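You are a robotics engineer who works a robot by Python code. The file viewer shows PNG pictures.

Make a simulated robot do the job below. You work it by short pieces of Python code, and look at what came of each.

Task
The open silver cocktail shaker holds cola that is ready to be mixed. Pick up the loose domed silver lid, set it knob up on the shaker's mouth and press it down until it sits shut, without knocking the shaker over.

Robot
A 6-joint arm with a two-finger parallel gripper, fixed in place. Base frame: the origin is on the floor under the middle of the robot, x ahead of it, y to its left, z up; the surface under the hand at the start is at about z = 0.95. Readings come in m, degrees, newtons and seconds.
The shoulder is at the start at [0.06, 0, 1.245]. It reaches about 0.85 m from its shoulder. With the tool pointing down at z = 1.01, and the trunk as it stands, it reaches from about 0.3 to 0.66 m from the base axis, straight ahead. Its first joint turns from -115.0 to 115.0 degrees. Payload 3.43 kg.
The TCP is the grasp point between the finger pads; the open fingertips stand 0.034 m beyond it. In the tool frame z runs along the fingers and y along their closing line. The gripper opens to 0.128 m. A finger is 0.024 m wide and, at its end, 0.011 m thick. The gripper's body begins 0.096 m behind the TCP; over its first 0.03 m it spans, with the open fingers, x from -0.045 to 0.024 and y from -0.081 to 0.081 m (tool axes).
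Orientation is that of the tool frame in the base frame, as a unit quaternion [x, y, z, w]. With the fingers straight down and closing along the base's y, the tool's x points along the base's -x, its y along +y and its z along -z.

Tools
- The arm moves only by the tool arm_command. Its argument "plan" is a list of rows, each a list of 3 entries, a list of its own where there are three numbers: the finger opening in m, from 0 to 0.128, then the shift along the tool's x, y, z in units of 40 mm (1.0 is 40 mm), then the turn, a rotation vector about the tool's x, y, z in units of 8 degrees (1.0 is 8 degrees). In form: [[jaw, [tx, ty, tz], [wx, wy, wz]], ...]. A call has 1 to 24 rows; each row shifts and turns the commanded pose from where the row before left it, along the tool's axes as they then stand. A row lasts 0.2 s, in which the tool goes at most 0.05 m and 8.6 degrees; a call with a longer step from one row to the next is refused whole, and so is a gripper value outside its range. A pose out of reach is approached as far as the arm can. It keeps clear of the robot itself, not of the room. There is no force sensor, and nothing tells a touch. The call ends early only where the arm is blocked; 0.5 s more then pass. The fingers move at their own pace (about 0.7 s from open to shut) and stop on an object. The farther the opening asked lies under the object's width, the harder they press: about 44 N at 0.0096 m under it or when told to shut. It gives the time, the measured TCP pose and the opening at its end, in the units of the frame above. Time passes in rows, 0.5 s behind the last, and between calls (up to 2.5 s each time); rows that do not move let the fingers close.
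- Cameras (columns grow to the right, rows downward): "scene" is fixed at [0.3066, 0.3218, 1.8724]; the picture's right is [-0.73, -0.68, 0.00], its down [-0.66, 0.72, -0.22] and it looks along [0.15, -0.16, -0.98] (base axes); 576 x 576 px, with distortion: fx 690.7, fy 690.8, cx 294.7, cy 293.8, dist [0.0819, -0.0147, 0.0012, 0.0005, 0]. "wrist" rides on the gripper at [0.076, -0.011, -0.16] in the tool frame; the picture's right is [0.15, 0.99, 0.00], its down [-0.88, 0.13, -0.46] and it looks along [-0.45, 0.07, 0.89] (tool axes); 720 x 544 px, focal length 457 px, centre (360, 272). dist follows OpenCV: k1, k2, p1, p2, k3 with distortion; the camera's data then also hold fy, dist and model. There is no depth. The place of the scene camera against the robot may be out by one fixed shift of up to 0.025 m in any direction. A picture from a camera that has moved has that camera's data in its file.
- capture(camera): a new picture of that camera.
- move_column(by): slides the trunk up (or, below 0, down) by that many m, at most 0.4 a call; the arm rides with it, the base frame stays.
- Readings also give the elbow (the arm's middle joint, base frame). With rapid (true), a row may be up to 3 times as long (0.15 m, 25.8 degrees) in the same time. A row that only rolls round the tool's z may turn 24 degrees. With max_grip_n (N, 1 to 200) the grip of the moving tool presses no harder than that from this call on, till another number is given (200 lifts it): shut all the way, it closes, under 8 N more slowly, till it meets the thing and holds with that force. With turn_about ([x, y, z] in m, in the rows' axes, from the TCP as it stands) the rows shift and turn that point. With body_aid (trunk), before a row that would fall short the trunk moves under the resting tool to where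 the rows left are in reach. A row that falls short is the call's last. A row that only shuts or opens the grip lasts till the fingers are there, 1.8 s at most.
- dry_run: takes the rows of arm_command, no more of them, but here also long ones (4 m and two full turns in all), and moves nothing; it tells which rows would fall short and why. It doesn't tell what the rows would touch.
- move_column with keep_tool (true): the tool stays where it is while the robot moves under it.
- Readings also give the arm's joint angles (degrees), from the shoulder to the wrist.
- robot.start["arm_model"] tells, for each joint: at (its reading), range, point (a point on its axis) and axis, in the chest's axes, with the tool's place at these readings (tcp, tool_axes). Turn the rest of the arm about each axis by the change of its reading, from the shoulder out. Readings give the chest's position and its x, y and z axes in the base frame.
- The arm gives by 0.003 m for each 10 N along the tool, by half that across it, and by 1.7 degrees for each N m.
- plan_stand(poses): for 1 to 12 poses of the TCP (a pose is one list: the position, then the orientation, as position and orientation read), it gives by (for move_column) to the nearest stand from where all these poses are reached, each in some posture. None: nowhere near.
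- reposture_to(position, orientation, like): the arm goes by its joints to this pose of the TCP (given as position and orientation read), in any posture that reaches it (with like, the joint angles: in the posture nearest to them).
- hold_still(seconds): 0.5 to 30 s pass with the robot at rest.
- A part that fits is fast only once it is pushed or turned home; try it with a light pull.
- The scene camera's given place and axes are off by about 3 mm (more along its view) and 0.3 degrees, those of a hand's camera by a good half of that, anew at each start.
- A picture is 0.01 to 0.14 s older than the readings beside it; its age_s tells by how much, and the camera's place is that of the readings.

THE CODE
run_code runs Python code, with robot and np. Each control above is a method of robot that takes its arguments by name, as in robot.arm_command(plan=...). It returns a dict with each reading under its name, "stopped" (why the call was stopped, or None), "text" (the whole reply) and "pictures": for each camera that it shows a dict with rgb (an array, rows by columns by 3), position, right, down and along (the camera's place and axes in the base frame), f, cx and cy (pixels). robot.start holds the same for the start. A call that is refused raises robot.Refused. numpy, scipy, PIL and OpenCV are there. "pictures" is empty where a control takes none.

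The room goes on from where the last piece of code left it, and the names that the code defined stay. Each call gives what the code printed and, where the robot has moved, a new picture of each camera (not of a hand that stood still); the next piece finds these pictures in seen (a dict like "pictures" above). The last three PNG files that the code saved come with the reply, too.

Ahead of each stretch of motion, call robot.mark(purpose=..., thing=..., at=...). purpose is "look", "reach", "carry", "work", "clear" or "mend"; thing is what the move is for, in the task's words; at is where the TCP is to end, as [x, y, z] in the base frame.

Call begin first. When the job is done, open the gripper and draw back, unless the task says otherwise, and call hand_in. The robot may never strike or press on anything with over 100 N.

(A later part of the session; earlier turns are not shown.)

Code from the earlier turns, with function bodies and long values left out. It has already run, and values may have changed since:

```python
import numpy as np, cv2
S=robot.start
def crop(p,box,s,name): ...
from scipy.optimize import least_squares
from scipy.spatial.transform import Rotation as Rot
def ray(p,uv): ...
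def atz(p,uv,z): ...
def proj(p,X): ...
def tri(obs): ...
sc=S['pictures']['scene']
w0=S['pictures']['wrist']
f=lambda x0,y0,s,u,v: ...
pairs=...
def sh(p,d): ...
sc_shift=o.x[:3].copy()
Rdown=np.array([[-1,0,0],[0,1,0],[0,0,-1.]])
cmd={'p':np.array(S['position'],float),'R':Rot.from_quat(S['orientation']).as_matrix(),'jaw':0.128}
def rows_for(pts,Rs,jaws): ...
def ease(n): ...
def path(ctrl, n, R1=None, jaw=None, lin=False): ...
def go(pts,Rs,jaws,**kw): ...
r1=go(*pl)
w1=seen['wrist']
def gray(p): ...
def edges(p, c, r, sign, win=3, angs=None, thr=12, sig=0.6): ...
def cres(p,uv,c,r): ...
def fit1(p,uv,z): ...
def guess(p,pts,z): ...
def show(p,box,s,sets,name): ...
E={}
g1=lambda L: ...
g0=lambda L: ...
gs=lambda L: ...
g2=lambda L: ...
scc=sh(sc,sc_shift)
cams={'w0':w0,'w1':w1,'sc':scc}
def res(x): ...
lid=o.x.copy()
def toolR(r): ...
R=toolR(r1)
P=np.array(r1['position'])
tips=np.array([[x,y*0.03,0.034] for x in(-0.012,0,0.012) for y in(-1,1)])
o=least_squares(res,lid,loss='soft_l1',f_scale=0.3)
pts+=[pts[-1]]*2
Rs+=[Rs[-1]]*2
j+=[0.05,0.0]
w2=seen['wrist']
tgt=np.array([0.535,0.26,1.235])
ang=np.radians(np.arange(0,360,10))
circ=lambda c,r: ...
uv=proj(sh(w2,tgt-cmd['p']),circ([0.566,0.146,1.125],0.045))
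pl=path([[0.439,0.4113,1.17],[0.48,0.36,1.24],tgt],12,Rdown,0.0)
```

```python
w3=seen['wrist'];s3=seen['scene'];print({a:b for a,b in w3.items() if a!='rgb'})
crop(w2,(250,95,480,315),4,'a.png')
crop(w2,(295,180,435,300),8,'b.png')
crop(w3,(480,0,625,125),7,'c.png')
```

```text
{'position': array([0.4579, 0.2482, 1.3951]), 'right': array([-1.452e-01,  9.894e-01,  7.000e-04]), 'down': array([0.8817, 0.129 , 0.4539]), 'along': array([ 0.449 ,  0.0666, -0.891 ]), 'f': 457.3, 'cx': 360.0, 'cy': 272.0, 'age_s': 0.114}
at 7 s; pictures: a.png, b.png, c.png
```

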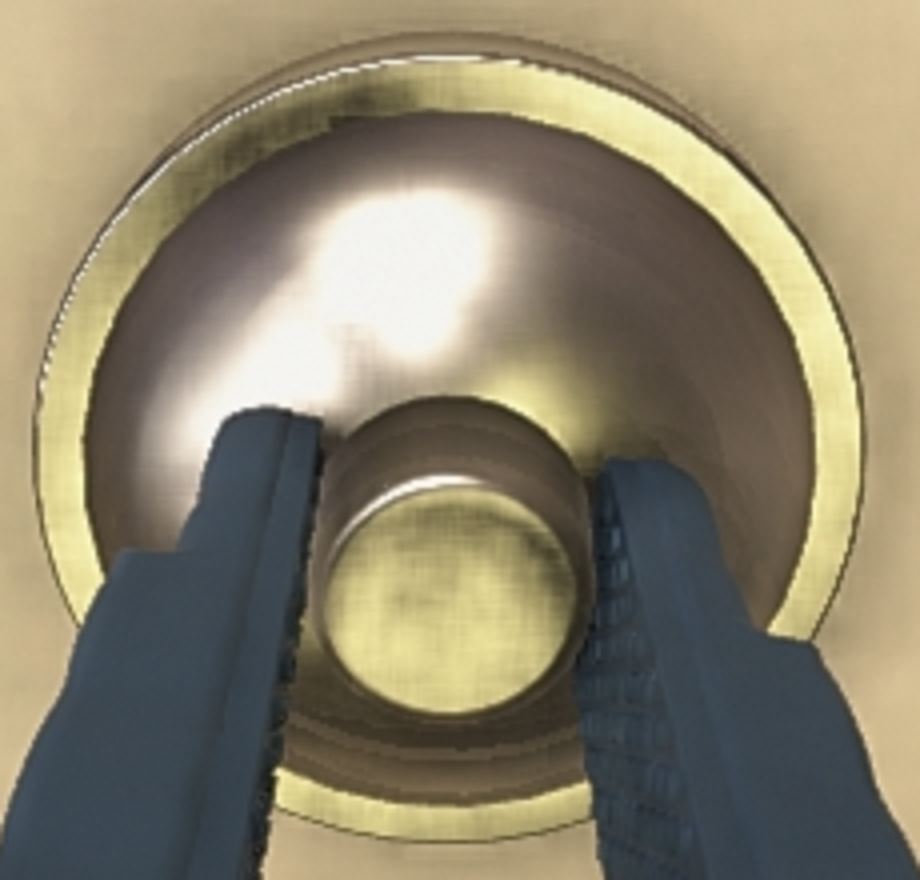

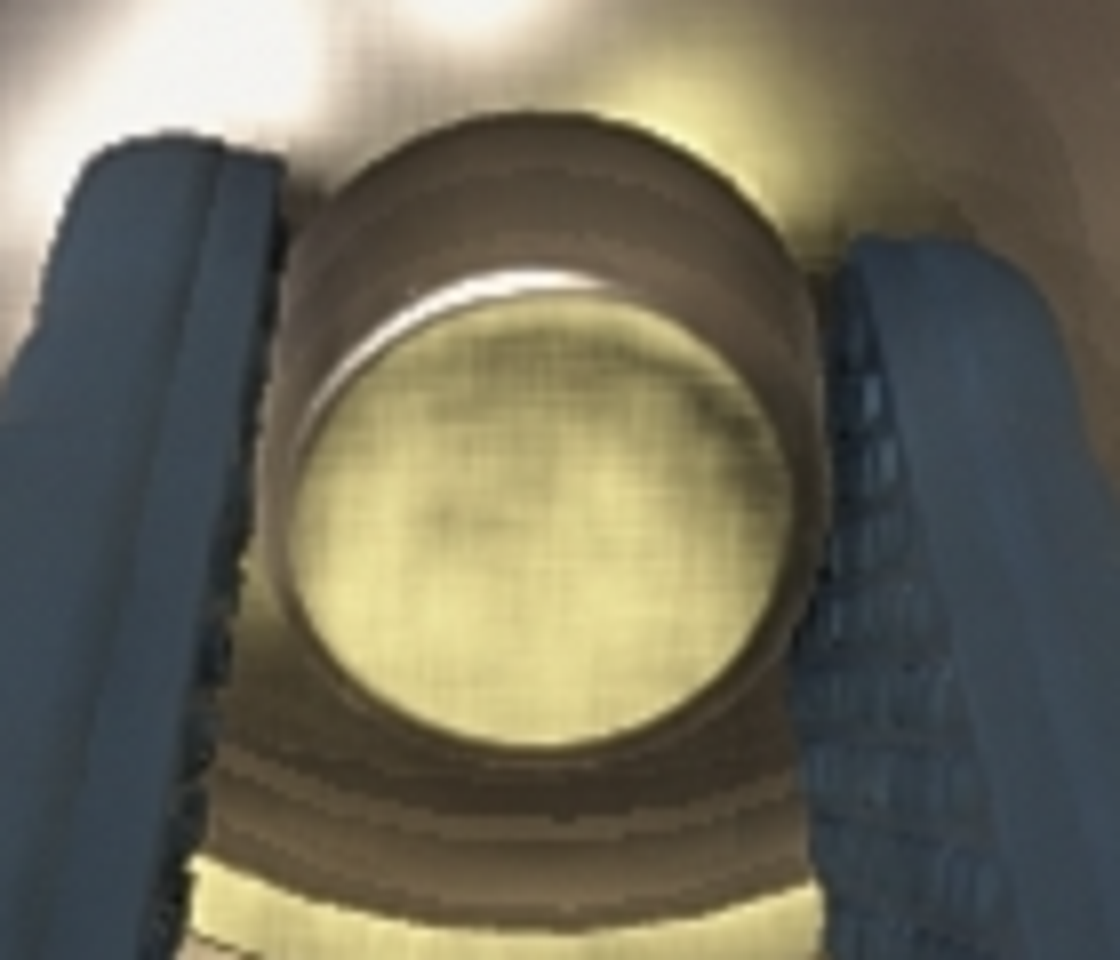

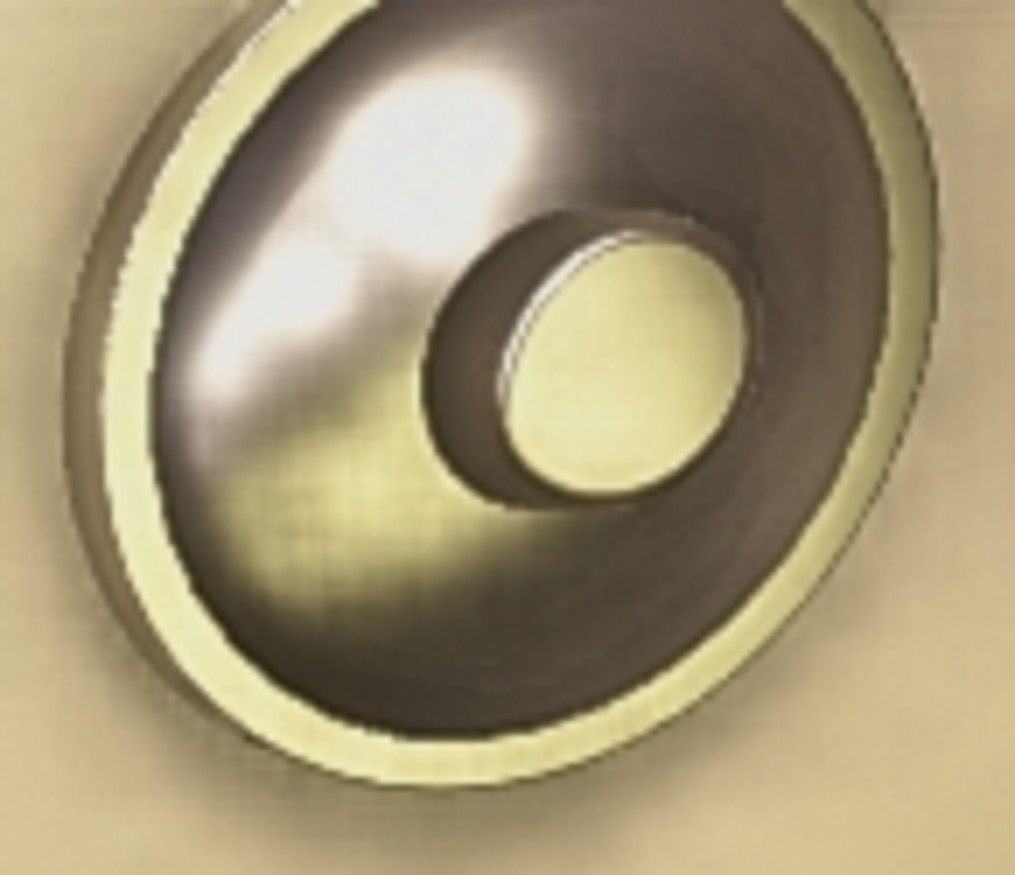

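```python
g3=lambda L:[f(480,0,7,*a) for a in L];g2a=lambda L:[f(250,95,4,*a) for a in L];g2b=lambda L:[f(295,180,8,*a) for a in L]
E['in','w2']=edges(w2,*guess(w2,g2a([(445,111),(85,450),(816,450),(450,806)]),0.964),+1,angs=np.r_[95:280:3,-10:12:3])
E['top','w2']=edges(w2,*guess(w2,g2b([(550,295),(292,530),(792,510),(540,748)]),0.998),-1,win=1.5,angs=np.arange(-100,150,4))
E['kb','w2']=edges(w2,*guess(w2,g2b([(545,112),(330,195),(790,245),(680,145)]),0.978),+1,win=1.5,angs=np.arange(130,240,4))
E['in','w3']=edges(w3,*guess(w3,g3([(153,410),(450,742),(890,270),(280,90)]),0.964),+1,win=2,angs=np.arange(-140,130,3))
E['top','w3']=edges(w3,*guess(w3,g3([(640,238),(508,400),(748,335),(600,494)]),0.998),-1,win=1.5,angs=np.arange(-30,200,4))
E['kb','w3']=edges(w3,*guess(w3,g3([(422,385),(470,255),(540,213),(470,490)]),0.978),+1,win=1.5,angs=np.arange(215,360,4))
E['in','s3']=edges(sh(s3,sc_shift),np.array([0.444,0.413,0.964]),0.044,+1,win=2.5)
cams.update(w1=w1,w2=w2,w3=w3,s3=sh(s3,sc_shift))
for k,v in E.items(): print(k,len(v),fit1(cams[k[1]],v,{'in':0.964,'top':0.998,'kb':0.978}[k[0]]))
def over(p,box,s,c,name,L):
    show(p,box,s,[(proj(p,np.array([c[0],c[1],z])+r*np.c_[np.cos(A),np.sin(A),0*A]),col) for z,r,col in L],name)
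A=np.radians(np.arange(0,360,3))
L=[(0.964,0.0442,(255,0,0)),(0.964,0.0502,(255,0,0)),(0.95,0.0502,(0,0,255)),(0.978,0.016,(0,255,0)),(0.998,0.0145,(0,255,255))]
for n,box,s,nm in [('w3',(480,0,625,125),7,'a.png'),('w2',(250,95,480,315),4,'b.png'),('w0',(390,185,500,295),8,'c.png')]:
    over(cams[n],box,s,fit1(cams[n],E['in',n],0.964)[0],nm,L)
```

```text
('in', 'w1') 88 (array([0.44054313, 0.41197498, 0.04430136]), np.float64(0.14256339029445445))
('in', 'w0') 90 (array([0.43831978, 0.41263239, 0.04384783]), np.float64(0.1169740976743201))
('in', 'sc') 90 (array([0.43845738, 0.41289748, 0.04403156]), np.float64(0.09496609279672912))
('top', 'w1') 80 (array([0.44084188, 0.41206217, 0.01289053]), np.float64(0.5107636334711954))
('top', 'w0') 90 (array([0.4379223 , 0.41181448, 0.0133432 ]), np.float64(0.2620170545949247))
('top', 'sc') 90 (array([0.43819977, 0.41239944, 0.01309872]), np.float64(0.20449862531474947))
('kb', 'w1') 35 (array([0.44031151, 0.41188614, 0.0159497 ]), np.float64(0.09254494400091251))
('kb', 'w0') 38 (array([0.4380339 , 0.41240429, 0.0156669 ]), np.float64(0.07412605196722856))
('in', 'w2') 69 (array([0.4391103 , 0.41358096, 0.04443665]), np.float64(0.27389390649339124))
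('top', 'w2') 63 (array([0.43897162, 0.41337155, 0.01317507]), np.float64(0.5419989611254824))
('kb', 'w2') 26 (array([0.43896081, 0.41352404, 0.01609964]), np.float64(0.08042367583870016))
('in', 'w3') 90 (array([0.44271285, 0.41219797, 0.04402148]), np.float64(0.15497193962058303))
('top', 'w3') 58 (array([0.44319092, 0.41197128, 0.01278316]), np.float64(0.19142536638303556))
('kb', 'w3') 37 (array([0.44281136, 0.41192216, 0.01593244]), np.float64(0.08826094980774278))
('in', 's3') 90 (array([0.44393845, 0.4129233 , 0.04401505]), np.float64(0.10299225403224825))
at 7 s; pictures: a.png, b.png, c.png
```

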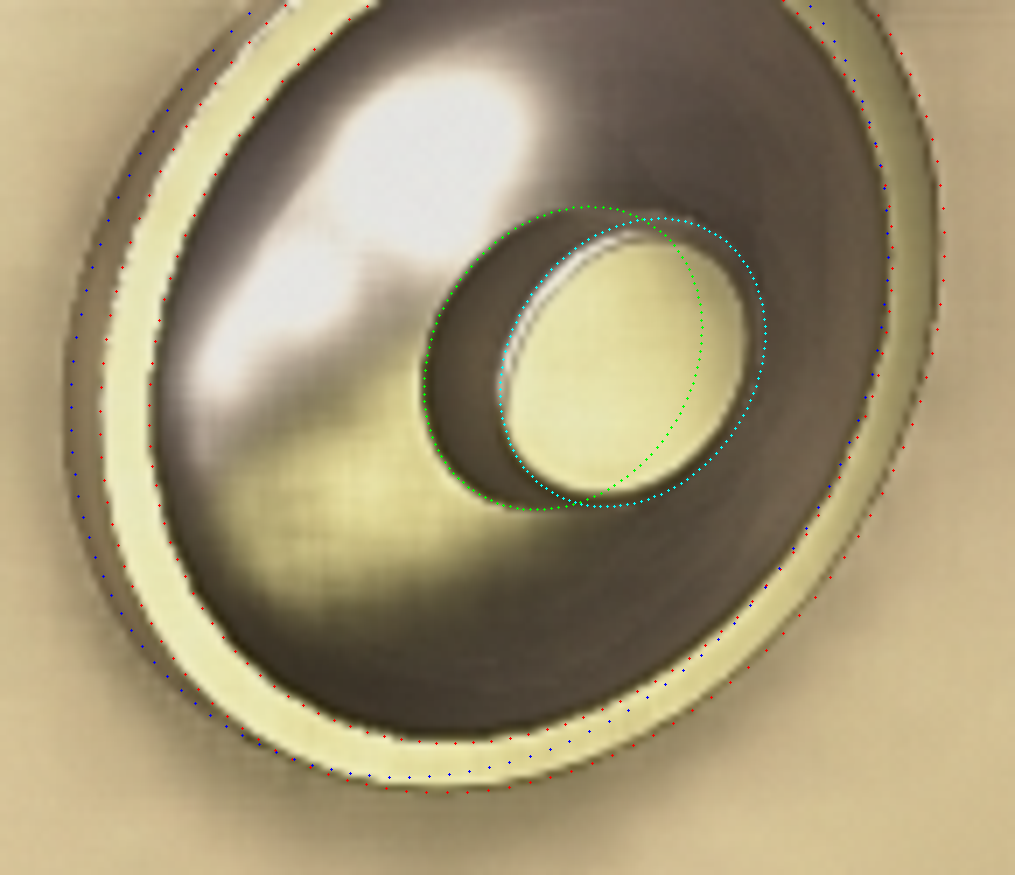

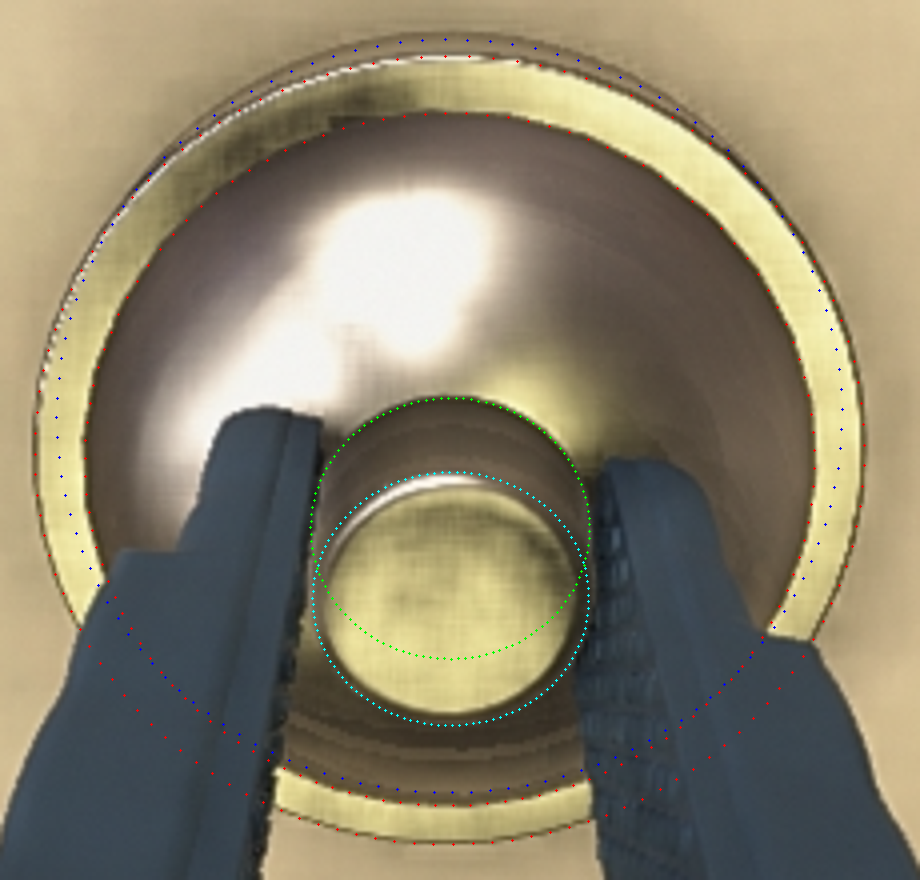

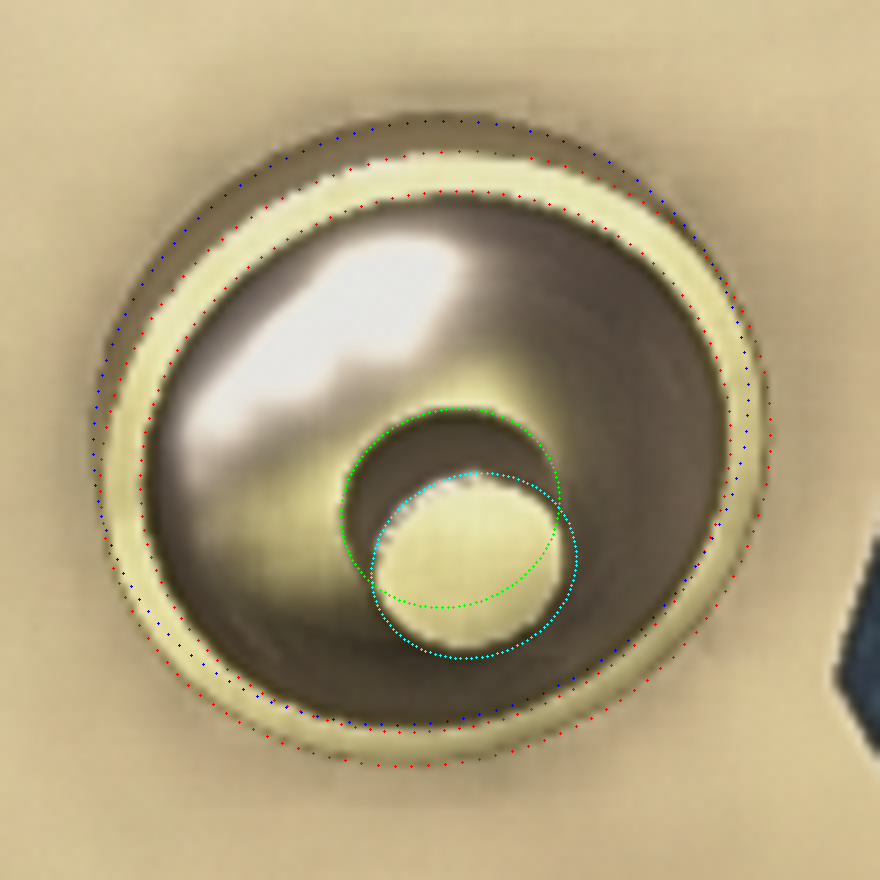

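```python
crop(w3,(90,105,280,280),5,'a.png')
crop(w3,(0,20,140,170),6,'b.png')
```

```text
at 7 s; pictures: a.png, b.png
```

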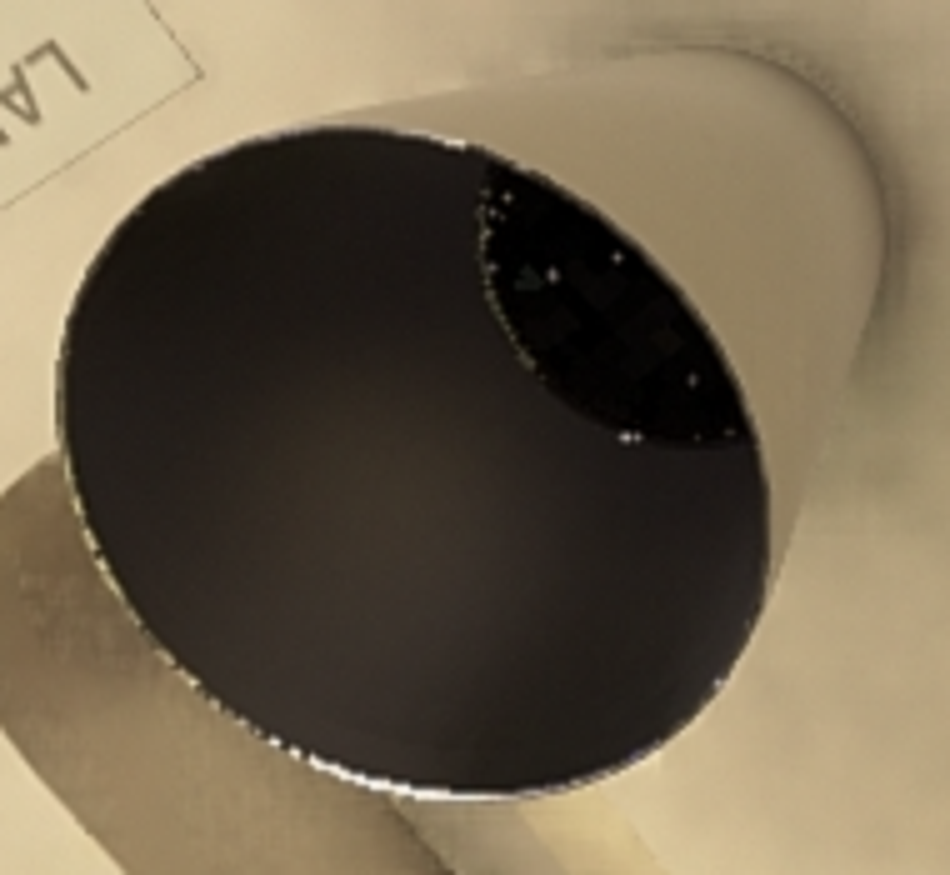

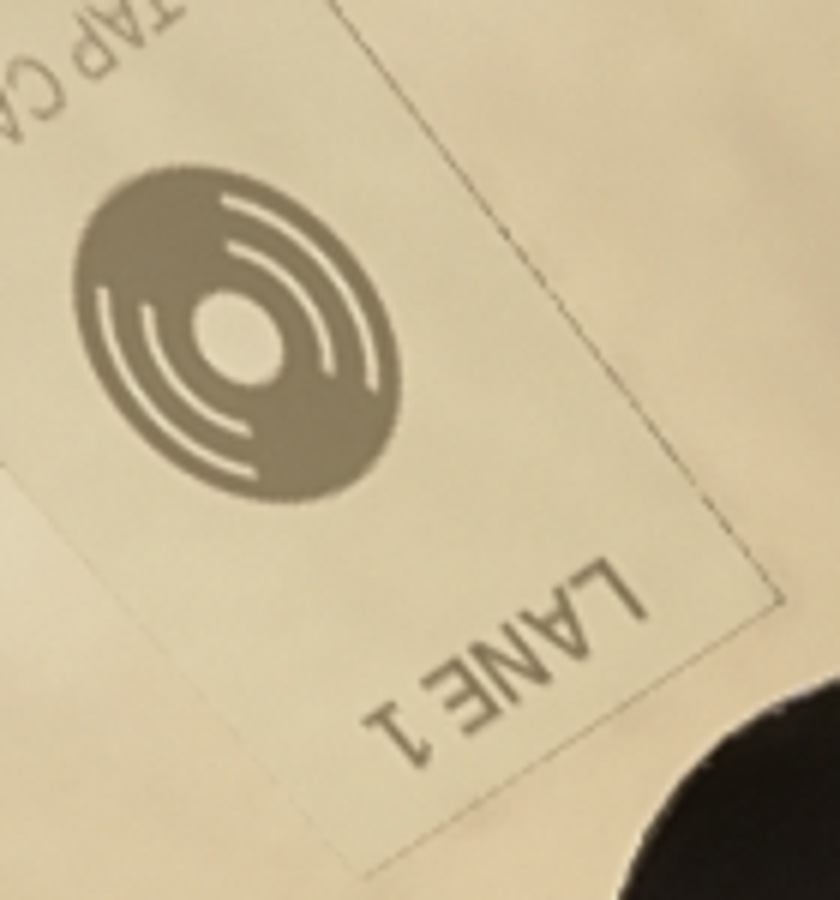

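```python
ga=lambda L:[f(90,105,5,*a) for a in L];gb=lambda L:[f(0,20,6,*a) for a in L]
E['rim','w3']=edges(w3,*guess(w3,ga([(330,128),(64,400),(470,790),(768,510),(620,235),(190,675)]),1.125),+1,win=2)
E['rim','sc']=edges(scc,*guess(scc,[f(190,115,7,*a) for a in [(360,116),(90,365),(626,365),(350,613)]],1.125),+1,win=2)
E['rim','w0']=edges(w0,np.r_[fit1(w3,E['rim','w3'],1.125)[0][:2],1.125],0.044,+1,win=3,angs=np.arange(140,215,3))
E['st','w3']=edges(w3,*guess(w3,gb([(185,166),(73,275),(290,503),(402,385)]),0.95),+1,win=1.5)
E['st','sc']=edges(scc,*guess(scc,[f(295,100,8,*a) for a in [(470,238),(340,360),(602,362),(470,488)]],0.95),+1,win=1.2)
c,r=guess(w0,[f(0,180,6,*a) for a in [(450,363),(372,440),(400,505),(545,400),(395,385)]],0.95)
E['st','w0']=edges(w0,c,r,+1,win=1.2,angs=np.arange(100,260,4))
E['base','w3']=edges(w3,*guess(w3,ga([(700,47),(790,70),(860,145),(885,230)]),0.95),-1,win=1.5,thr=3,angs=np.arange(75,185,4))
show(w3,(90,105,280,280),5,[(E['rim','w3'],(255,0,0)),(E['base','w3'],(255,0,0))],'a.png')
show(w0,(40,220,270,380),4,[(E['rim','w0'],(255,0,0)),(E['st','w0'],(255,0,0))],'b.png')
for k in E:
    if k[0] in('rim','st','base'): print(k,len(E[k]),fit1(cams[k[1]],E[k],1.125 if k[0]=='rim' else 0.95))
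```

```text
('rim', 'w3') 85 (array([0.56229995, 0.14784384, 0.04251811]), np.float64(0.5355402301560899))
('rim', 'sc') 90 (array([0.56308702, 0.14716262, 0.0438941 ]), np.float64(0.34415451324479784))
Traceback (most recent call last):
  File "code14", line 14, in <module>
    if k[0] in('rim','st','base'): print(k,len(E[k]),fit1(cams[k[1]],E[k],1.125 if k[0]=='rim' else 0.95))
                                                     ~~~~^^^^^^^^^^^^^^^^^^^^^^^^^^^^^^^^^^^^^^^^^^^^^^^^
  File "code7", line 20, in fit1
    X=atz(p,uv,z);c0=X.mean(0)
  File "code2", line 13, in atz
    d=ray(p,uv); return p['position']+d*((z-p['position'][2])/d[:,2:3])
  File "code2", line 9, in ray
    else: n=(uv-[p['cx'],p['cy']])/p['f']
             ~~^~~~~~~~~~~~~~~~~~
ValueError: operands could not be broadcast together with shapes (1,0) (2,)
at 7 s; pictures: a.png, b.png
```

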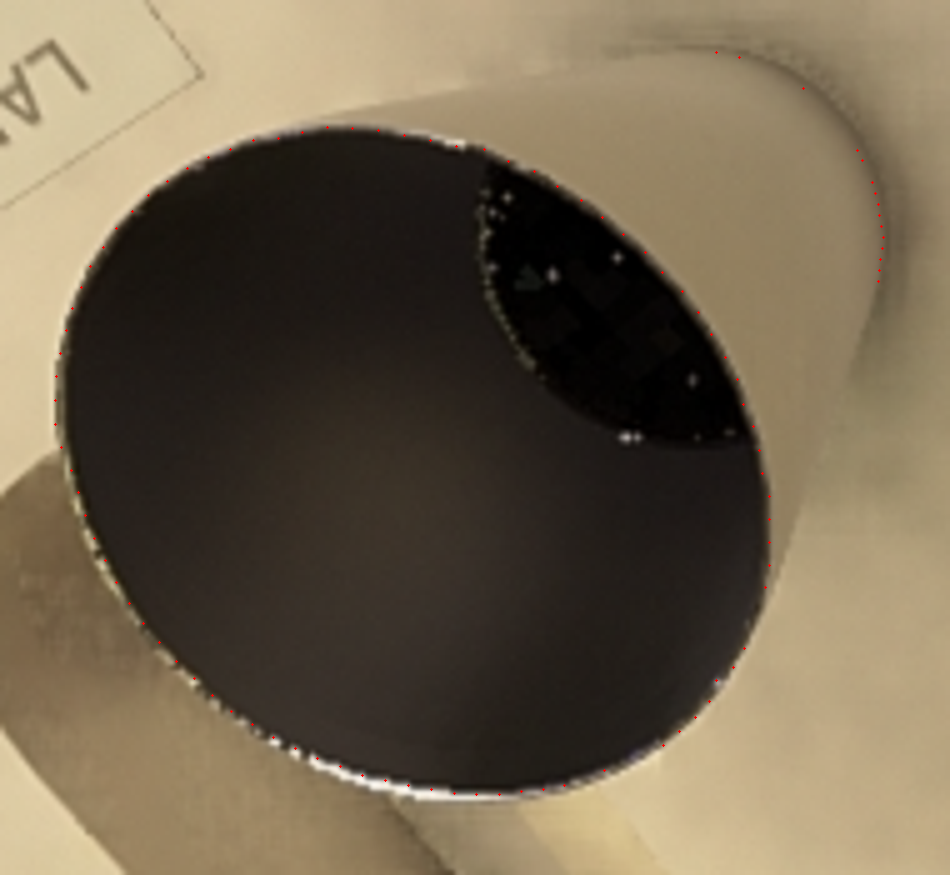

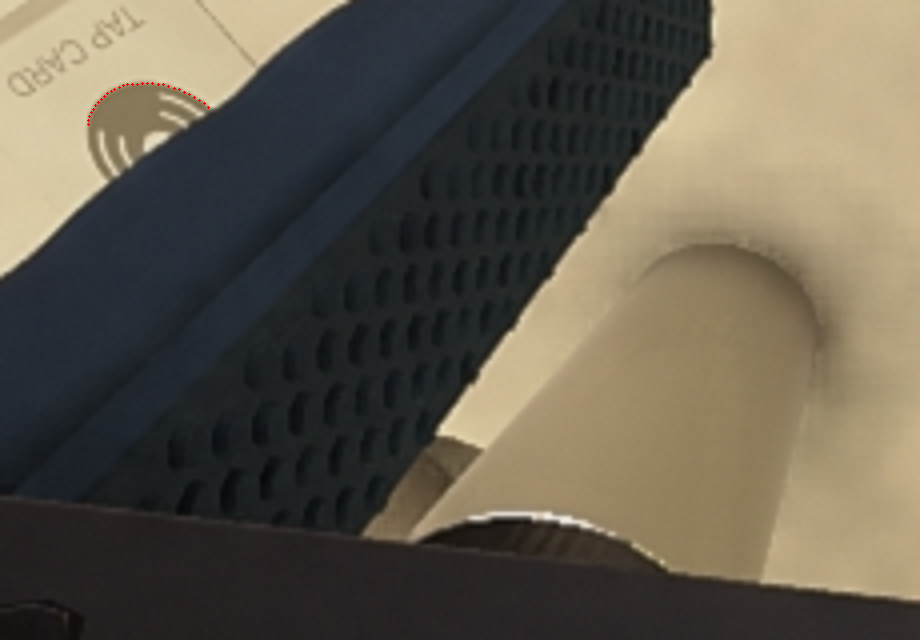

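```python
gw=lambda L:np.array([f(120,260,6,*a) for a in L])
E['rim','w0']=gw([(170,566),(200,553),(250,541),(300,538),(350,542),(400,554),(450,572),(490,596)])
E['base','w0']=gw([(490,165),(530,137),(580,126),(630,132),(680,158),(720,197),(745,245)])
E['base','sc']=np.array([f(190,115,7,*a) for a in [(310,785),(360,822),(420,834),(480,820),(530,785),(560,740)]])
PTS={'c1':[('sc',pairs[0][0]),('w0',pairs[0][1])],'c2':[('sc',pairs[1][0]),('w0',pairs[1][1])],
     'c3':[('sc',f(295,100,8,72,568)),('w3',f(0,20,6,784,601))]}
raw={'w0':w0,'w1':w1,'w2':w2,'w3':w3,'sc':sc,'s3':s3}
def adj(p,dp,dr):
    q=dict(p);Rm=Rot.from_rotvec(dr).as_matrix()
    q['position']=p['position']+dp
    for k in('right','down','along'):q[k]=Rm@p[k]
    return q
par=dict(wp=([0,0,0],0.0017),wr=([0,0,0],0.003),sp=([0,0,0],0.015),sr=([0,0,0],0.005),
  w0=([0,0,0],0.0006),w1=([0,0,0],0.0006),w2=([0,0,0],0.0006),w3=([0,0,0],0.0006),
  w0r=([0,0,0],0.0006),w1r=([0,0,0],0.0006),w2r=([0,0,0],0.0006),w3r=([0,0,0],0.0006),
  L1=([0.439,0.412],1),L2=([0.439,0.413],1),L3=([0.443,0.412],1),fl=([0.965,0.044],1),kb=([0.979,0.016],1),
  sk=([0.563,0.147,1.12,0.043],1),br=([0.032],1),zt=([0.95],0.01),st=([0.52,-0.04,0.023],1),c1=([0.51,-0.1],1),c2=([0.455,-0.03],1),c3=([0.55,0.04],1),eb=([0],0.2))
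def unpack(x):
    d={};i=0
    for k,(v,s) in par.items(): d[k]=x[i:i+len(v)];i+=len(v)
    return d
def camsof(d):
    C={}
    for k,p in raw.items():
        C[k]=adj(p,d['wp']+d[k],d['wr']+d[k+'r']) if k[0]=='w' else adj(p,d['sp'],d['sr'])
    return C
def resB(x,verbose=False):
    d=unpack(x);C=camsof(d);r=[]
    for (n,c),uv in E.items():
        L=d['L1'] if c in('w0','w1','sc') else d['L2'] if c=='w2' else d['L3']
        if n=='in':cc,rr=np.r_[L,d['fl'][0]],d['fl'][1]
        elif n=='kb':cc,rr=np.r_[L,d['kb'][0]],d['kb'][1]
        elif n=='rim':cc,rr=d['sk'][:3],d['sk'][3]+(0.0004 if c=='sc' else 0)
        elif n=='base':cc,rr=np.r_[d['sk'][:2],d['zt'][0]+0.001],d['br'][0]
        elif n=='st':cc,rr=np.r_[d['st'][:2],d['zt'][0]+0.0005],d['st'][2]
        else: continue
        e=cres(C[c],uv,cc,rr)+(d['eb'][0] if n in('in','kb','rim','st') else 0)
        if verbose:print(n,c,e.mean().round(2),e.std().round(2))
        r+=list(e/(0.6 if n=='base' else 0.25)*min(1,np.sqrt(10/len(uv))))
    for k,obs in PTS.items():
        for c,uv in obs: r+=list((proj(C[c],np.r_[d[k],d['zt'][0]+0.0005])[0]-uv)/0.5)
    for k,(v,s) in par.items(): r+=list((d[k]-v)/s)
    return np.array(r)
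x0=np.concatenate([v for v,s in par.values()]).astype(float)
o=least_squares(resB,x0,x_scale=1e-3,loss='soft_l1');B=unpack(o.x);sd=unpack(np.sqrt(np.diag(np.linalg.inv(o.jac.T@o.jac))))
for k in B:print(k,B[k].round(4),sd[k].round(4))
_=resB(o.x,True)
```

```text
wp [ 0.0001 -0.0001  0.0001] [0.0017 0.0017 0.0017]
wr [ 0.0013 -0.0019 -0.0029] [0.0014 0.0017 0.0027]
sp [-0.0046  0.0167 -0.0038] [0.0023 0.0022 0.0022]
sr [-0.0013 -0.0016 -0.0014] [0.0018 0.002  0.0028]
w0 [ 0.0002 -0.0001  0.    ] [0.0006 0.0005 0.0005]
w1 [-0.001  -0.0001 -0.0003] [0.0007 0.0005 0.0005]
w2 [ 0.     -0.      0.0001] [0.0006 0.0006 0.0005]
w3 [0.0003 0.0002 0.0001] [0.0006 0.0005 0.0004]
w0r [-0.0001 -0.0005  0.0002] [0.0005 0.0008 0.0006]
w1r [-0.0001  0.0002 -0.    ] [0.0006 0.0006 0.0006]
w2r [-0.0001  0.      0.    ] [0.0006 0.0006 0.0006]
w3r [ 0.0003  0.0001 -0.0003] [0.0006 0.0006 0.0007]
L1 [0.4391 0.4117] [0.002  0.0019]
L2 [0.4384 0.4133] [0.0019 0.0018]
L3 [0.4445 0.4117] [0.002  0.0019]
fl [0.9677 0.0438] [0.002  0.0002]
kb [0.9808 0.0159] [0.002  0.0002]
sk [0.5663 0.1447 1.1165 0.044 ] [0.002  0.0019 0.002  0.0002]
br [0.0285] [0.0003]
zt [0.9498] [0.0024]
st [ 0.529  -0.0307  0.0234] [0.0022 0.0022 0.0002]
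c1 [ 0.5113 -0.1009] [0.0023 0.0024]
c2 [ 0.4561 -0.0287] [0.0022 0.0022]
c3 [0.5557 0.0465] [0.0022 0.0021]
eb [0.0703] [0.1256]
in w1 0.01 0.15
in w0 -0.06 0.13
in sc 0.04 0.1
kb w1 0.01 0.1
kb w0 -0.07 0.08
in w2 0.01 0.28
kb w2 0.01 0.09
in w3 -0.0 0.16
kb w3 0.03 0.09
in s3 0.03 0.1
rim w3 0.06 0.52
rim sc -0.0 0.34
rim w0 -0.06 0.11
st w3 -0.04 0.11
st sc 0.02 0.12
st w0 0.04 0.09
base w3 -0.15 0.78
base w0 0.22 0.83
base sc 0.15 0.15
at 7 s; pictures: none, as the robot has not moved
```

```python
G=np.array([0.4445,0.4112,0.988])
pts,Rs,j=path([[0.46,0.385,1.2],[0.4445,0.4112,1.16],G],13,Rdown,0.126)
print(np.round([np.linalg.norm(r[1])*0.04 for r in rows_for(pts,Rs,j)],3));print(np.round(pts,3))
d=robot.dry_run(plan=rows_for(pts,Rs,j));print(d['text'])
if 'every row is in reach' in d['text']:
    robot.mark(purpose="mend",thing="silver lid, gripped anew by its skirt",at=G.tolist())
    pts+=[pts[-1]]*4;Rs+=[Rs[-1]]*4;j+=[0.126,0.0,0.0,0.0]
    r4=go(pts,Rs,j,max_grip_n=35)
```

```text
[0.005 0.015 0.024 0.031 0.037 0.04  0.041 0.04  0.037 0.031 0.024 0.015
 0.005]
[[0.532 0.264 1.234]
 [0.525 0.276 1.23 ]
 [0.514 0.296 1.224]
 [0.498 0.321 1.214]
 [0.481 0.349 1.198]
 [0.465 0.376 1.172]
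 [0.454 0.395 1.137]
 [0.449 0.404 1.099]
 [0.446 0.409 1.062]
 [0.445 0.411 1.031]
 [0.445 0.411 1.008]
 [0.445 0.411 0.993]
 [0.444 0.411 0.988]]
every row is in reach
t: 11.7
position: [0.444, 0.4121, 0.9869]
orientation: [0.0, 1.0, 0.001, 0.002]
grip_width: 0.0986
joint angles: [-47.0, 62.4, 0.0, 56.0, -0.1, 61.4, 47.1]
elbow: [0.2517, 0.2018, 1.3534]
joints allow a turn about the tool's z of: [120.0, -220.0]
trunk travel left (down, up): [-0.925, 0.065]
chest position: [0.0008, 0.0001, 1.2457]
chest axes: [[1.0, 0.0, 0.0], [0.0, 1.0, 0.0], [0.0, 0.0, 1.0]]
cmd [0.4445 0.4112 0.988 ] err [-0.0005  0.0009 -0.0011]
at 12 s; pictures: scene, wrist
```

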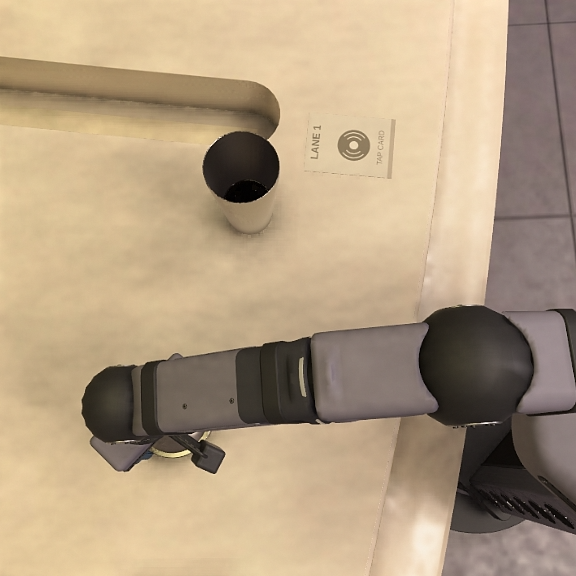

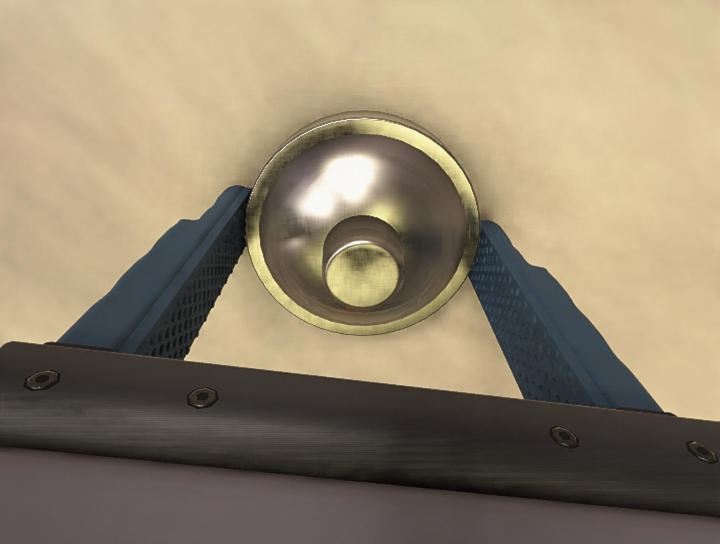

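```python
w4=seen['wrist']
robot.mark(purpose="carry",thing="silver lid to the shaker's mouth",at=[0.4445,0.4112,1.018])
r5=go(*path([[0.4445,0.4112,1.018]],4,Rdown,0.0))
```

```text
t: 12.9
position: [0.4443, 0.4114, 1.0187]
orientation: [0.0, 1.0, 0.001, 0.002]
grip_width: 0.0986
joint angles: [-47.0, 59.1, 0.0, 56.2, -0.1, 64.5, 47.1]
elbow: [0.2462, 0.1986, 1.369]
joints allow a turn about the tool's z of: [120.0, -220.0]
trunk travel left (down, up): [-0.925, 0.065]
chest position: [0.0008, 0.0001, 1.2457]
chest axes: [[1.0, 0.0, 0.0], [0.0, 1.0, 0.0], [0.0, 0.0, 1.0]]
cmd [0.4445 0.4112 1.018 ] err [-0.0002  0.0002  0.0007]
at 13 s; pictures: scene, wrist
```

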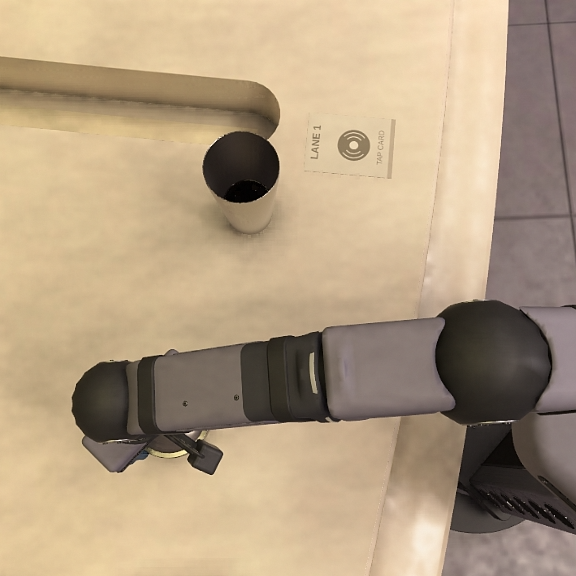

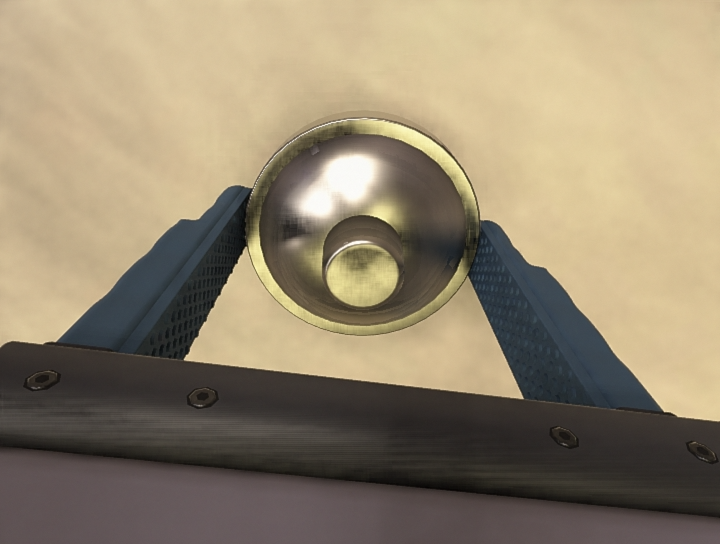

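```python
w5=seen['wrist']
def wc(p): return adj(p,B['wp'],B['wr'])
def lidfit(p,c0,angs=np.arange(0,360,3)):
    # flange inner circle with known radius, plus knob base for the tilt
    uv=edges(p,np.array(c0),B['fl'][1],+1,win=6,angs=angs)
    o=least_squares(lambda x:cres(p,uv,x,B['fl'][1])+B['eb'][0],c0,loss='soft_l1',f_scale=0.3,x_scale=1e-3);c=o.x
    uv=edges(p,c,B['fl'][1],+1,win=2,angs=angs)
    o=least_squares(lambda x:cres(p,uv,x,B['fl'][1])+B['eb'][0],c,loss='soft_l1',f_scale=0.3,x_scale=1e-3);c=o.x
    zk=c[2]+B['kb'][0]-B['fl'][0]
    uk=edges(p,np.r_[c[:2],zk],B['kb'][1],+1,win=3,angs=np.arange(125,240,4))
    k=least_squares(lambda x:cres(p,uk,np.r_[x,zk],B['kb'][1])+B['eb'][0],c[:2],loss='soft_l1',f_scale=0.3,x_scale=1e-3).x
    return c,np.std(o.fun),k-c[:2],uv
for p,z in((w4,0.967),(w5,0.997)):
    c,s,k,uv=lidfit(wc(p),[0.4445,0.412,z]);print(c.round(4),round(s,2),k.round(5),'rel cam',(c-p['position']).round(4),'cam',p['position'],p['along'],p['right'])
lid_rel=c-w5['position']+np.array([-0.076,-0.011,0.16]);print('lid rel TCP',lid_rel.round(4))
H=np.array([B['sk'][0]-lid_rel[0],B['sk'][1]-lid_rel[1],1.23]);print(H)
pl=path([[0.4445,0.4112,1.2],[0.50,0.29,1.26],H],16,Rdown,0.0)
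print(np.round([np.linalg.norm(r[1])*0.04 for r in rows_for(*pl)],3));print(np.round(pl[0],3))
```

```text
[0.4449 0.4127 0.9688] 0.25 [-4.e-05 -1.e-04] rel cam [ 0.0759  0.0121 -0.1787] cam [0.369  0.4006 1.1475] [ 0.4526  0.0671 -0.8891] [-1.452e-01  9.894e-01  8.000e-04]
[0.4438 0.4131 0.9996] 0.25 [-7.0e-05 -1.5e-04] rel cam [ 0.0762  0.0125 -0.1785] cam [0.3676 0.4006 1.1781] [ 0.4539  0.0689 -0.8884] [-0.146   0.9892  0.0021]
lid rel TCP [ 0.0002  0.0015 -0.0185]
[0.56616746 0.14328477 1.23      ]
[0.004 0.012 0.02  0.027 0.032 0.037 0.04  0.042 0.042 0.04  0.037 0.032
 0.027 0.02  0.012 0.004]
[[0.445 0.411 1.022]
 [0.445 0.411 1.034]
 [0.445 0.409 1.054]
 [0.447 0.406 1.08 ]
 [0.451 0.398 1.112]
 [0.457 0.384 1.145]
 [0.467 0.362 1.177]
 [0.48  0.332 1.203]
 [0.496 0.298 1.222]
 [0.512 0.263 1.232]
 [0.527 0.23  1.237]
 [0.541 0.2   1.237]
 [0.551 0.176 1.235]
 [0.56  0.158 1.233]
 [0.565 0.147 1.231]
 [0.566 0.143 1.23 ]]
at 13 s; pictures: none, as the robot has not moved
```

```python
robot.mark(purpose="carry",thing="silver lid to the shaker's mouth",at=H.tolist())
r6=go(*pl)
```

```text
t: 16.6
position: [0.5662, 0.1429, 1.2289]
orientation: [0.0, 1.0, -0.001, -0.001]
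grip_width: 0.0986
joint angles: [-15.8, 41.8, 0.0, 47.9, -0.1, 90.5, 15.8]
elbow: [0.2753, 0.0608, 1.4408]
joints allow a turn about the tool's z of: [150.0, -180.0]
trunk travel left (down, up): [-0.925, 0.065]
chest position: [0.0009, 0.0001, 1.2457]
chest axes: [[1.0, 0.0, -0.0001], [0.0, 1.0, 0.0], [0.0001, 0.0, 1.0]]
cmd [0.5662 0.1433 1.23  ] err [ 0.     -0.0004 -0.0011]
at 17 s; pictures: scene, wrist
```

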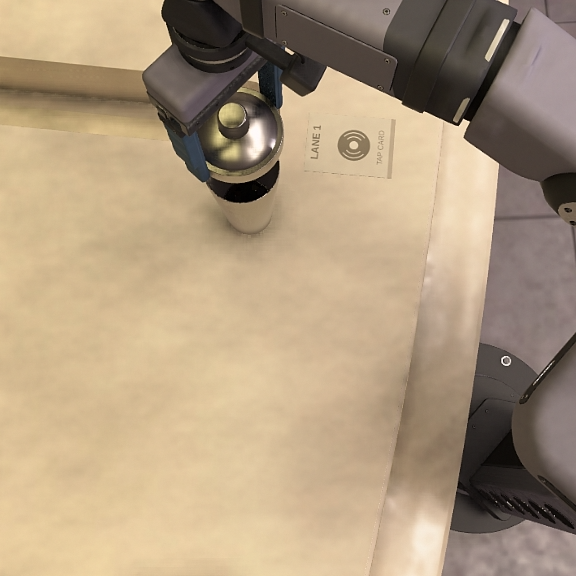

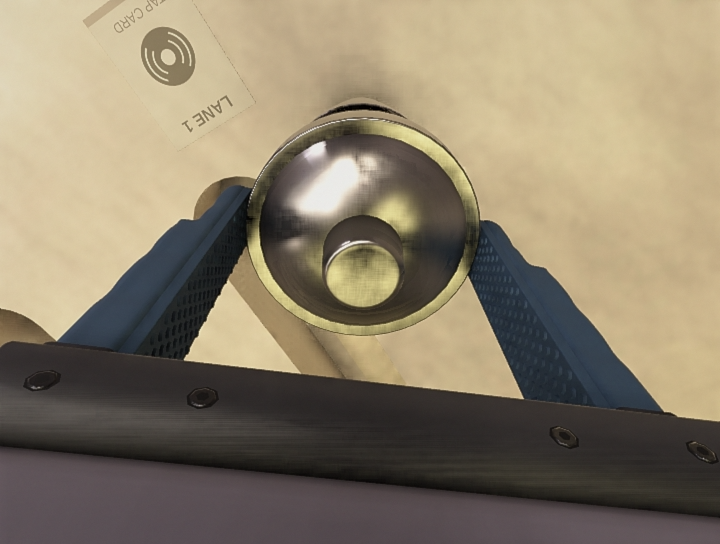

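```python
w6=seen['wrist'];s6=seen['scene'];print({a:b for a,b in w6.items() if a!='rgb'})
def scf(p): return adj(p,B['sp'],B['sr'])
c,s,k,uv=lidfit(wc(w6),[0.566,0.1445,1.211]);print('lid',c.round(4),round(s,2),k.round(5))
E['rim','w6']=edges(wc(w6),B['sk'][:3],0.044,+1,win=3,angs=np.arange(150,215,2))
E['st','w6']=edges(wc(w6),np.r_[B['st'][:2],0.95],B['st'][2],+1,win=4)
E['in','w6']=uv
E['in','s6']=edges(scf(s6),c,0.0438,+1,win=2.5,angs=np.r_[110:330:3])
print(fit1(wc(w6),E['st','w6'],0.9503),B['st'])
cc=lambda c,r:np.array(c)+r*np.c_[np.cos(A),np.sin(A),0*A]
show(w6,(300,85,430,150),8,[(E['rim','w6'],(255,0,0)),(proj(wc(w6),cc(B['sk'][:3],0.044)),(0,255,0))],'a.png')
show(s6,(185,80,300,240),6,[(E['in','s6'],(255,0,0)),(proj(scf(s6),cc(B['sk'][:3],0.0444)),(0,255,0)),(proj(scf(s6),cc(c,0.0438)),(0,255,255))],'b.png')
```

```text
{'position': array([0.4917, 0.1324, 1.3898]), 'right': array([-0.1467,  0.9892, -0.0012]), 'down': array([0.881 , 0.1313, 0.4544]), 'along': array([ 0.4497,  0.0656, -0.8908]), 'f': 457.3, 'cx': 360.0, 'cy': 272.0, 'age_s': 0.119}
lid [0.5671 0.1441 1.2106] 0.22 [ 5.e-05 -3.e-05]
(array([ 0.53037092, -0.03114406,  0.02319433]), np.float64(1.3440725035657037)) [ 0.52899873 -0.03070305  0.02335756]
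at 17 s; pictures: a.png, b.png
```

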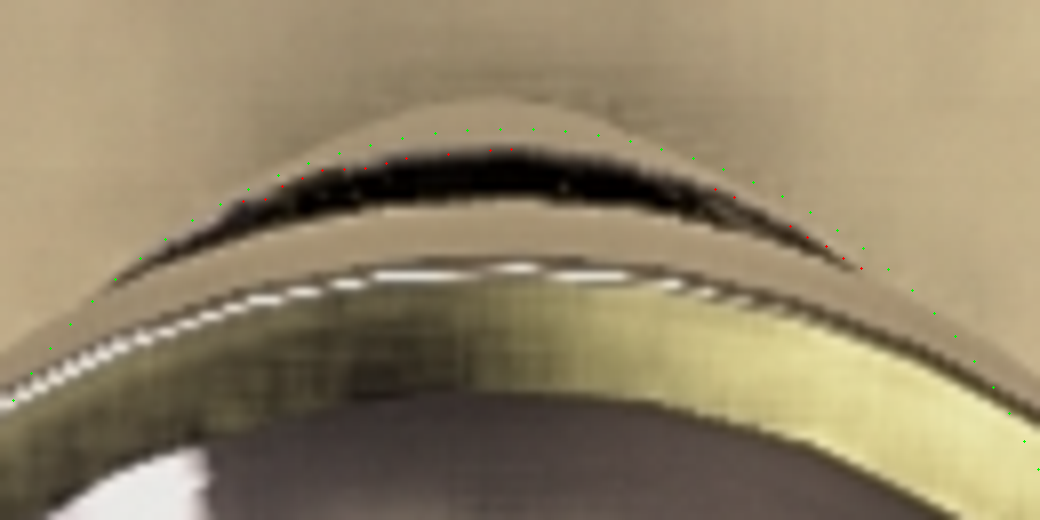

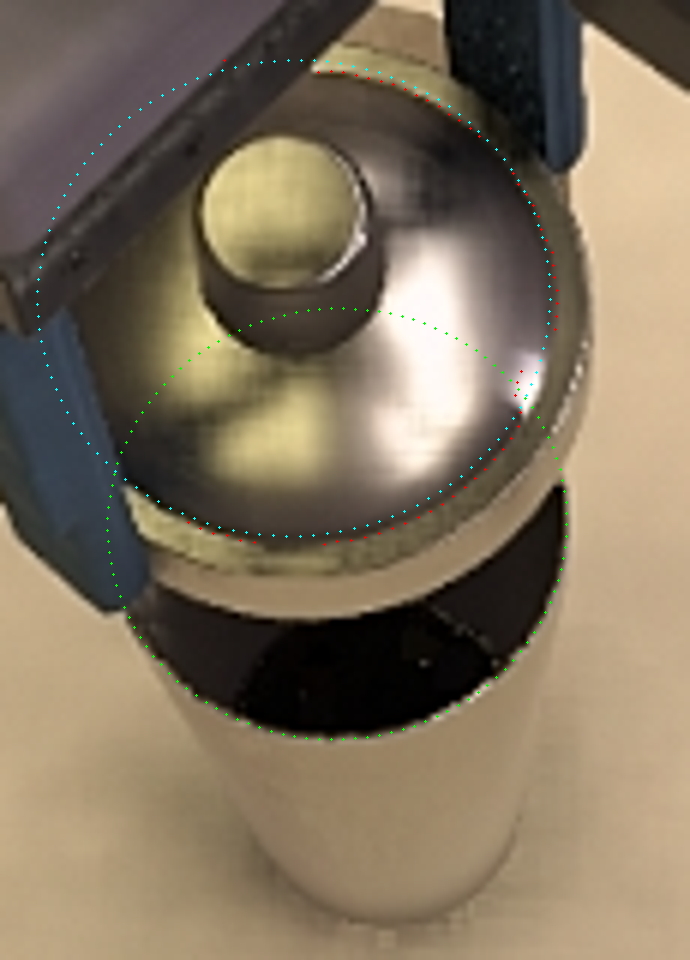

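```python
raw.update(w6=w6,s6=s6)
c2=c+[-0.0005,0.0005,0]
E['rim','w6']=edges(wc(w6),B['sk'][:3]+[0.0015,-0.0005,0],0.044,+1,win=2,angs=np.arange(152,212,1.5))
E['st','w6']=edges(wc(w6),np.array([0.5304,-0.0311,0.9503]),B['st'][2],+1,win=1.3)
E['in','s6']=edges(scf(s6),c2,0.0438,+1,win=1.5,angs=np.r_[90:300:3],thr=8)
E['kb','s6']=edges(scf(s6),c2+[0,0,0.0131],0.0159,+1,win=1.5,angs=np.r_[80:200:4],thr=8)
par.update(w6=([0,0,0],0.0006),w6r=([0,0,0],0.0006),L6=([0.566,0.144,1.21],1))
def resB(x,verbose=False):
    d=unpack(x);C=camsof(d);r=[]
    for (n,c),uv in E.items():
        L=d['L1'] if c in('w0','w1','sc') else d['L2'] if c=='w2' else d['L3']
        dz=0
        if c[1]=='6':L=d['L6'][:2];dz=d['L6'][2]-d['fl'][0]
        if n=='in':cc,rr=np.r_[L,d['fl'][0]+dz],d['fl'][1]
        elif n=='kb':cc,rr=np.r_[L,d['kb'][0]+dz],d['kb'][1]
        elif n=='rim':cc,rr=d['sk'][:3],d['sk'][3]+(0.0004 if c=='sc' else 0)
        elif n=='base':cc,rr=np.r_[d['sk'][:2],d['zt'][0]+0.001],d['br'][0]
        elif n=='st':cc,rr=np.r_[d['st'][:2],d['zt'][0]+0.0005],d['st'][2]
        else: continue
        e=cres(C[c],uv,cc,rr)+(d['eb'][0] if n in('in','kb','rim','st') else 0)
        if verbose:print(n,c,len(e),e.mean().round(2),e.std().round(2))
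        r+=list(e/(0.9 if n=='base' else 0.25)*min(1,np.sqrt(10/len(uv))))
    for k,obs in PTS.items():
        for c,uv in obs: r+=list((proj(C[c],np.r_[d[k],d['zt'][0]+0.0005])[0]-uv)/0.5)
    for k,(v,s) in par.items(): r+=list((d[k]-v)/s)
    return np.array(r)
x0=np.concatenate([B.get(k,v) for k,(v,s) in par.items()]).astype(float)
o=least_squares(resB,x0,x_scale=1e-3,loss='soft_l1');B=unpack(o.x);Cv=np.linalg.inv(o.jac.T@o.jac);sd=unpack(np.sqrt(np.diag(Cv)))
for k in ['wp','wr','sp','sr','w6','w6r','w3','fl','kb','sk','zt','L6']:print(k,B[k].round(4),sd[k].round(4))
ix=unpack(np.arange(len(x0)))
print('shaker - lid',(B['sk'][:3]-B['L6']).round(4),[np.sqrt(Cv[a,a]+Cv[b,b]-2*Cv[a,b]).round(4) for a,b in zip(ix['sk'][:3],ix['L6'])])
_=resB(o.x,True)
```

```text
wp [ 0.     -0.0001  0.0001] [0.0017 0.0017 0.0017]
wr [ 0.0009 -0.0035 -0.0018] [0.0013 0.0017 0.0021]
sp [-0.0035  0.0166 -0.0023] [0.0021 0.002  0.0021]
sr [-0.0015 -0.0014 -0.0002] [0.0014 0.0018 0.0022]
w6 [-0.0005  0.0001 -0.0003] [0.0007 0.0005 0.0005]
w6r [-0.0001  0.0001 -0.    ] [0.0006 0.0006 0.0006]
w3 [0.001  0.0001 0.0004] [0.0006 0.0004 0.0004]
fl [0.9671 0.0439] [0.0019 0.0002]
kb [0.98   0.0159] [0.0019 0.0001]
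sk [0.5679 0.1444 1.1163 0.0441] [0.0019 0.0018 0.0019 0.0002]
zt [0.9492] [0.0022]
L6 [0.5671 0.1443 1.2099] [0.0019 0.0018 0.0018]
shaker - lid [ 0.0008  0.0002 -0.0936] [np.float64(0.0003), np.float64(0.0002), np.float64(0.0007)]
in w1 88 0.0 0.15
in w0 90 -0.06 0.14
in sc 90 0.05 0.1
kb w1 35 0.01 0.1
kb w0 38 -0.08 0.08
in w2 69 0.02 0.28
kb w2 26 -0.0 0.08
in w3 90 -0.02 0.15
kb w3 37 0.01 0.09
in s3 90 0.03 0.1
rim w3 85 0.03 0.51
rim sc 90 -0.03 0.35
rim w0 8 -0.04 0.12
st w3 90 -0.03 0.12
st sc 90 0.03 0.12
st w0 31 0.04 0.09
base w3 15 -0.12 0.86
base w0 7 0.18 0.87
base sc 6 0.15 0.18
rim w6 39 0.06 0.33
st w6 90 -0.02 0.15
in w6 95 0.0 0.22
in s6 54 -0.0 0.26
kb s6 18 0.04 0.09
at 17 s; pictures: none, as the robot has not moved
```

```python
T=cmd['p']+np.array([0.0008,0.0002,-0.070])
robot.mark(purpose="carry",thing="silver lid onto the shaker's mouth",at=T.tolist())
r7=go(*path([T],6,Rdown,0.0))
w7=r7['pictures'].get('wrist') if r7['pictures'] else None
```

```text
t: 18.2
position: [0.5676, 0.1442, 1.1588]
orientation: [0.0, 1.0, -0.001, -0.001]
grip_width: 0.0986
joint angles: [-15.9, 42.0, 0.0, 60.7, -0.1, 77.3, 15.9]
elbow: [0.2761, 0.0629, 1.4435]
joints allow a turn about the tool's z of: [150.0, -180.0]
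trunk travel left (down, up): [-0.925, 0.065]
chest position: [0.0009, 0.0001, 1.2457]
chest axes: [[1.0, 0.0, -0.0001], [0.0, 1.0, 0.0], [0.0001, 0.0, 1.0]]
cmd [0.567  0.1435 1.16  ] err [ 0.0006  0.0007 -0.0012]
at 18 s; pictures: scene, wrist
```

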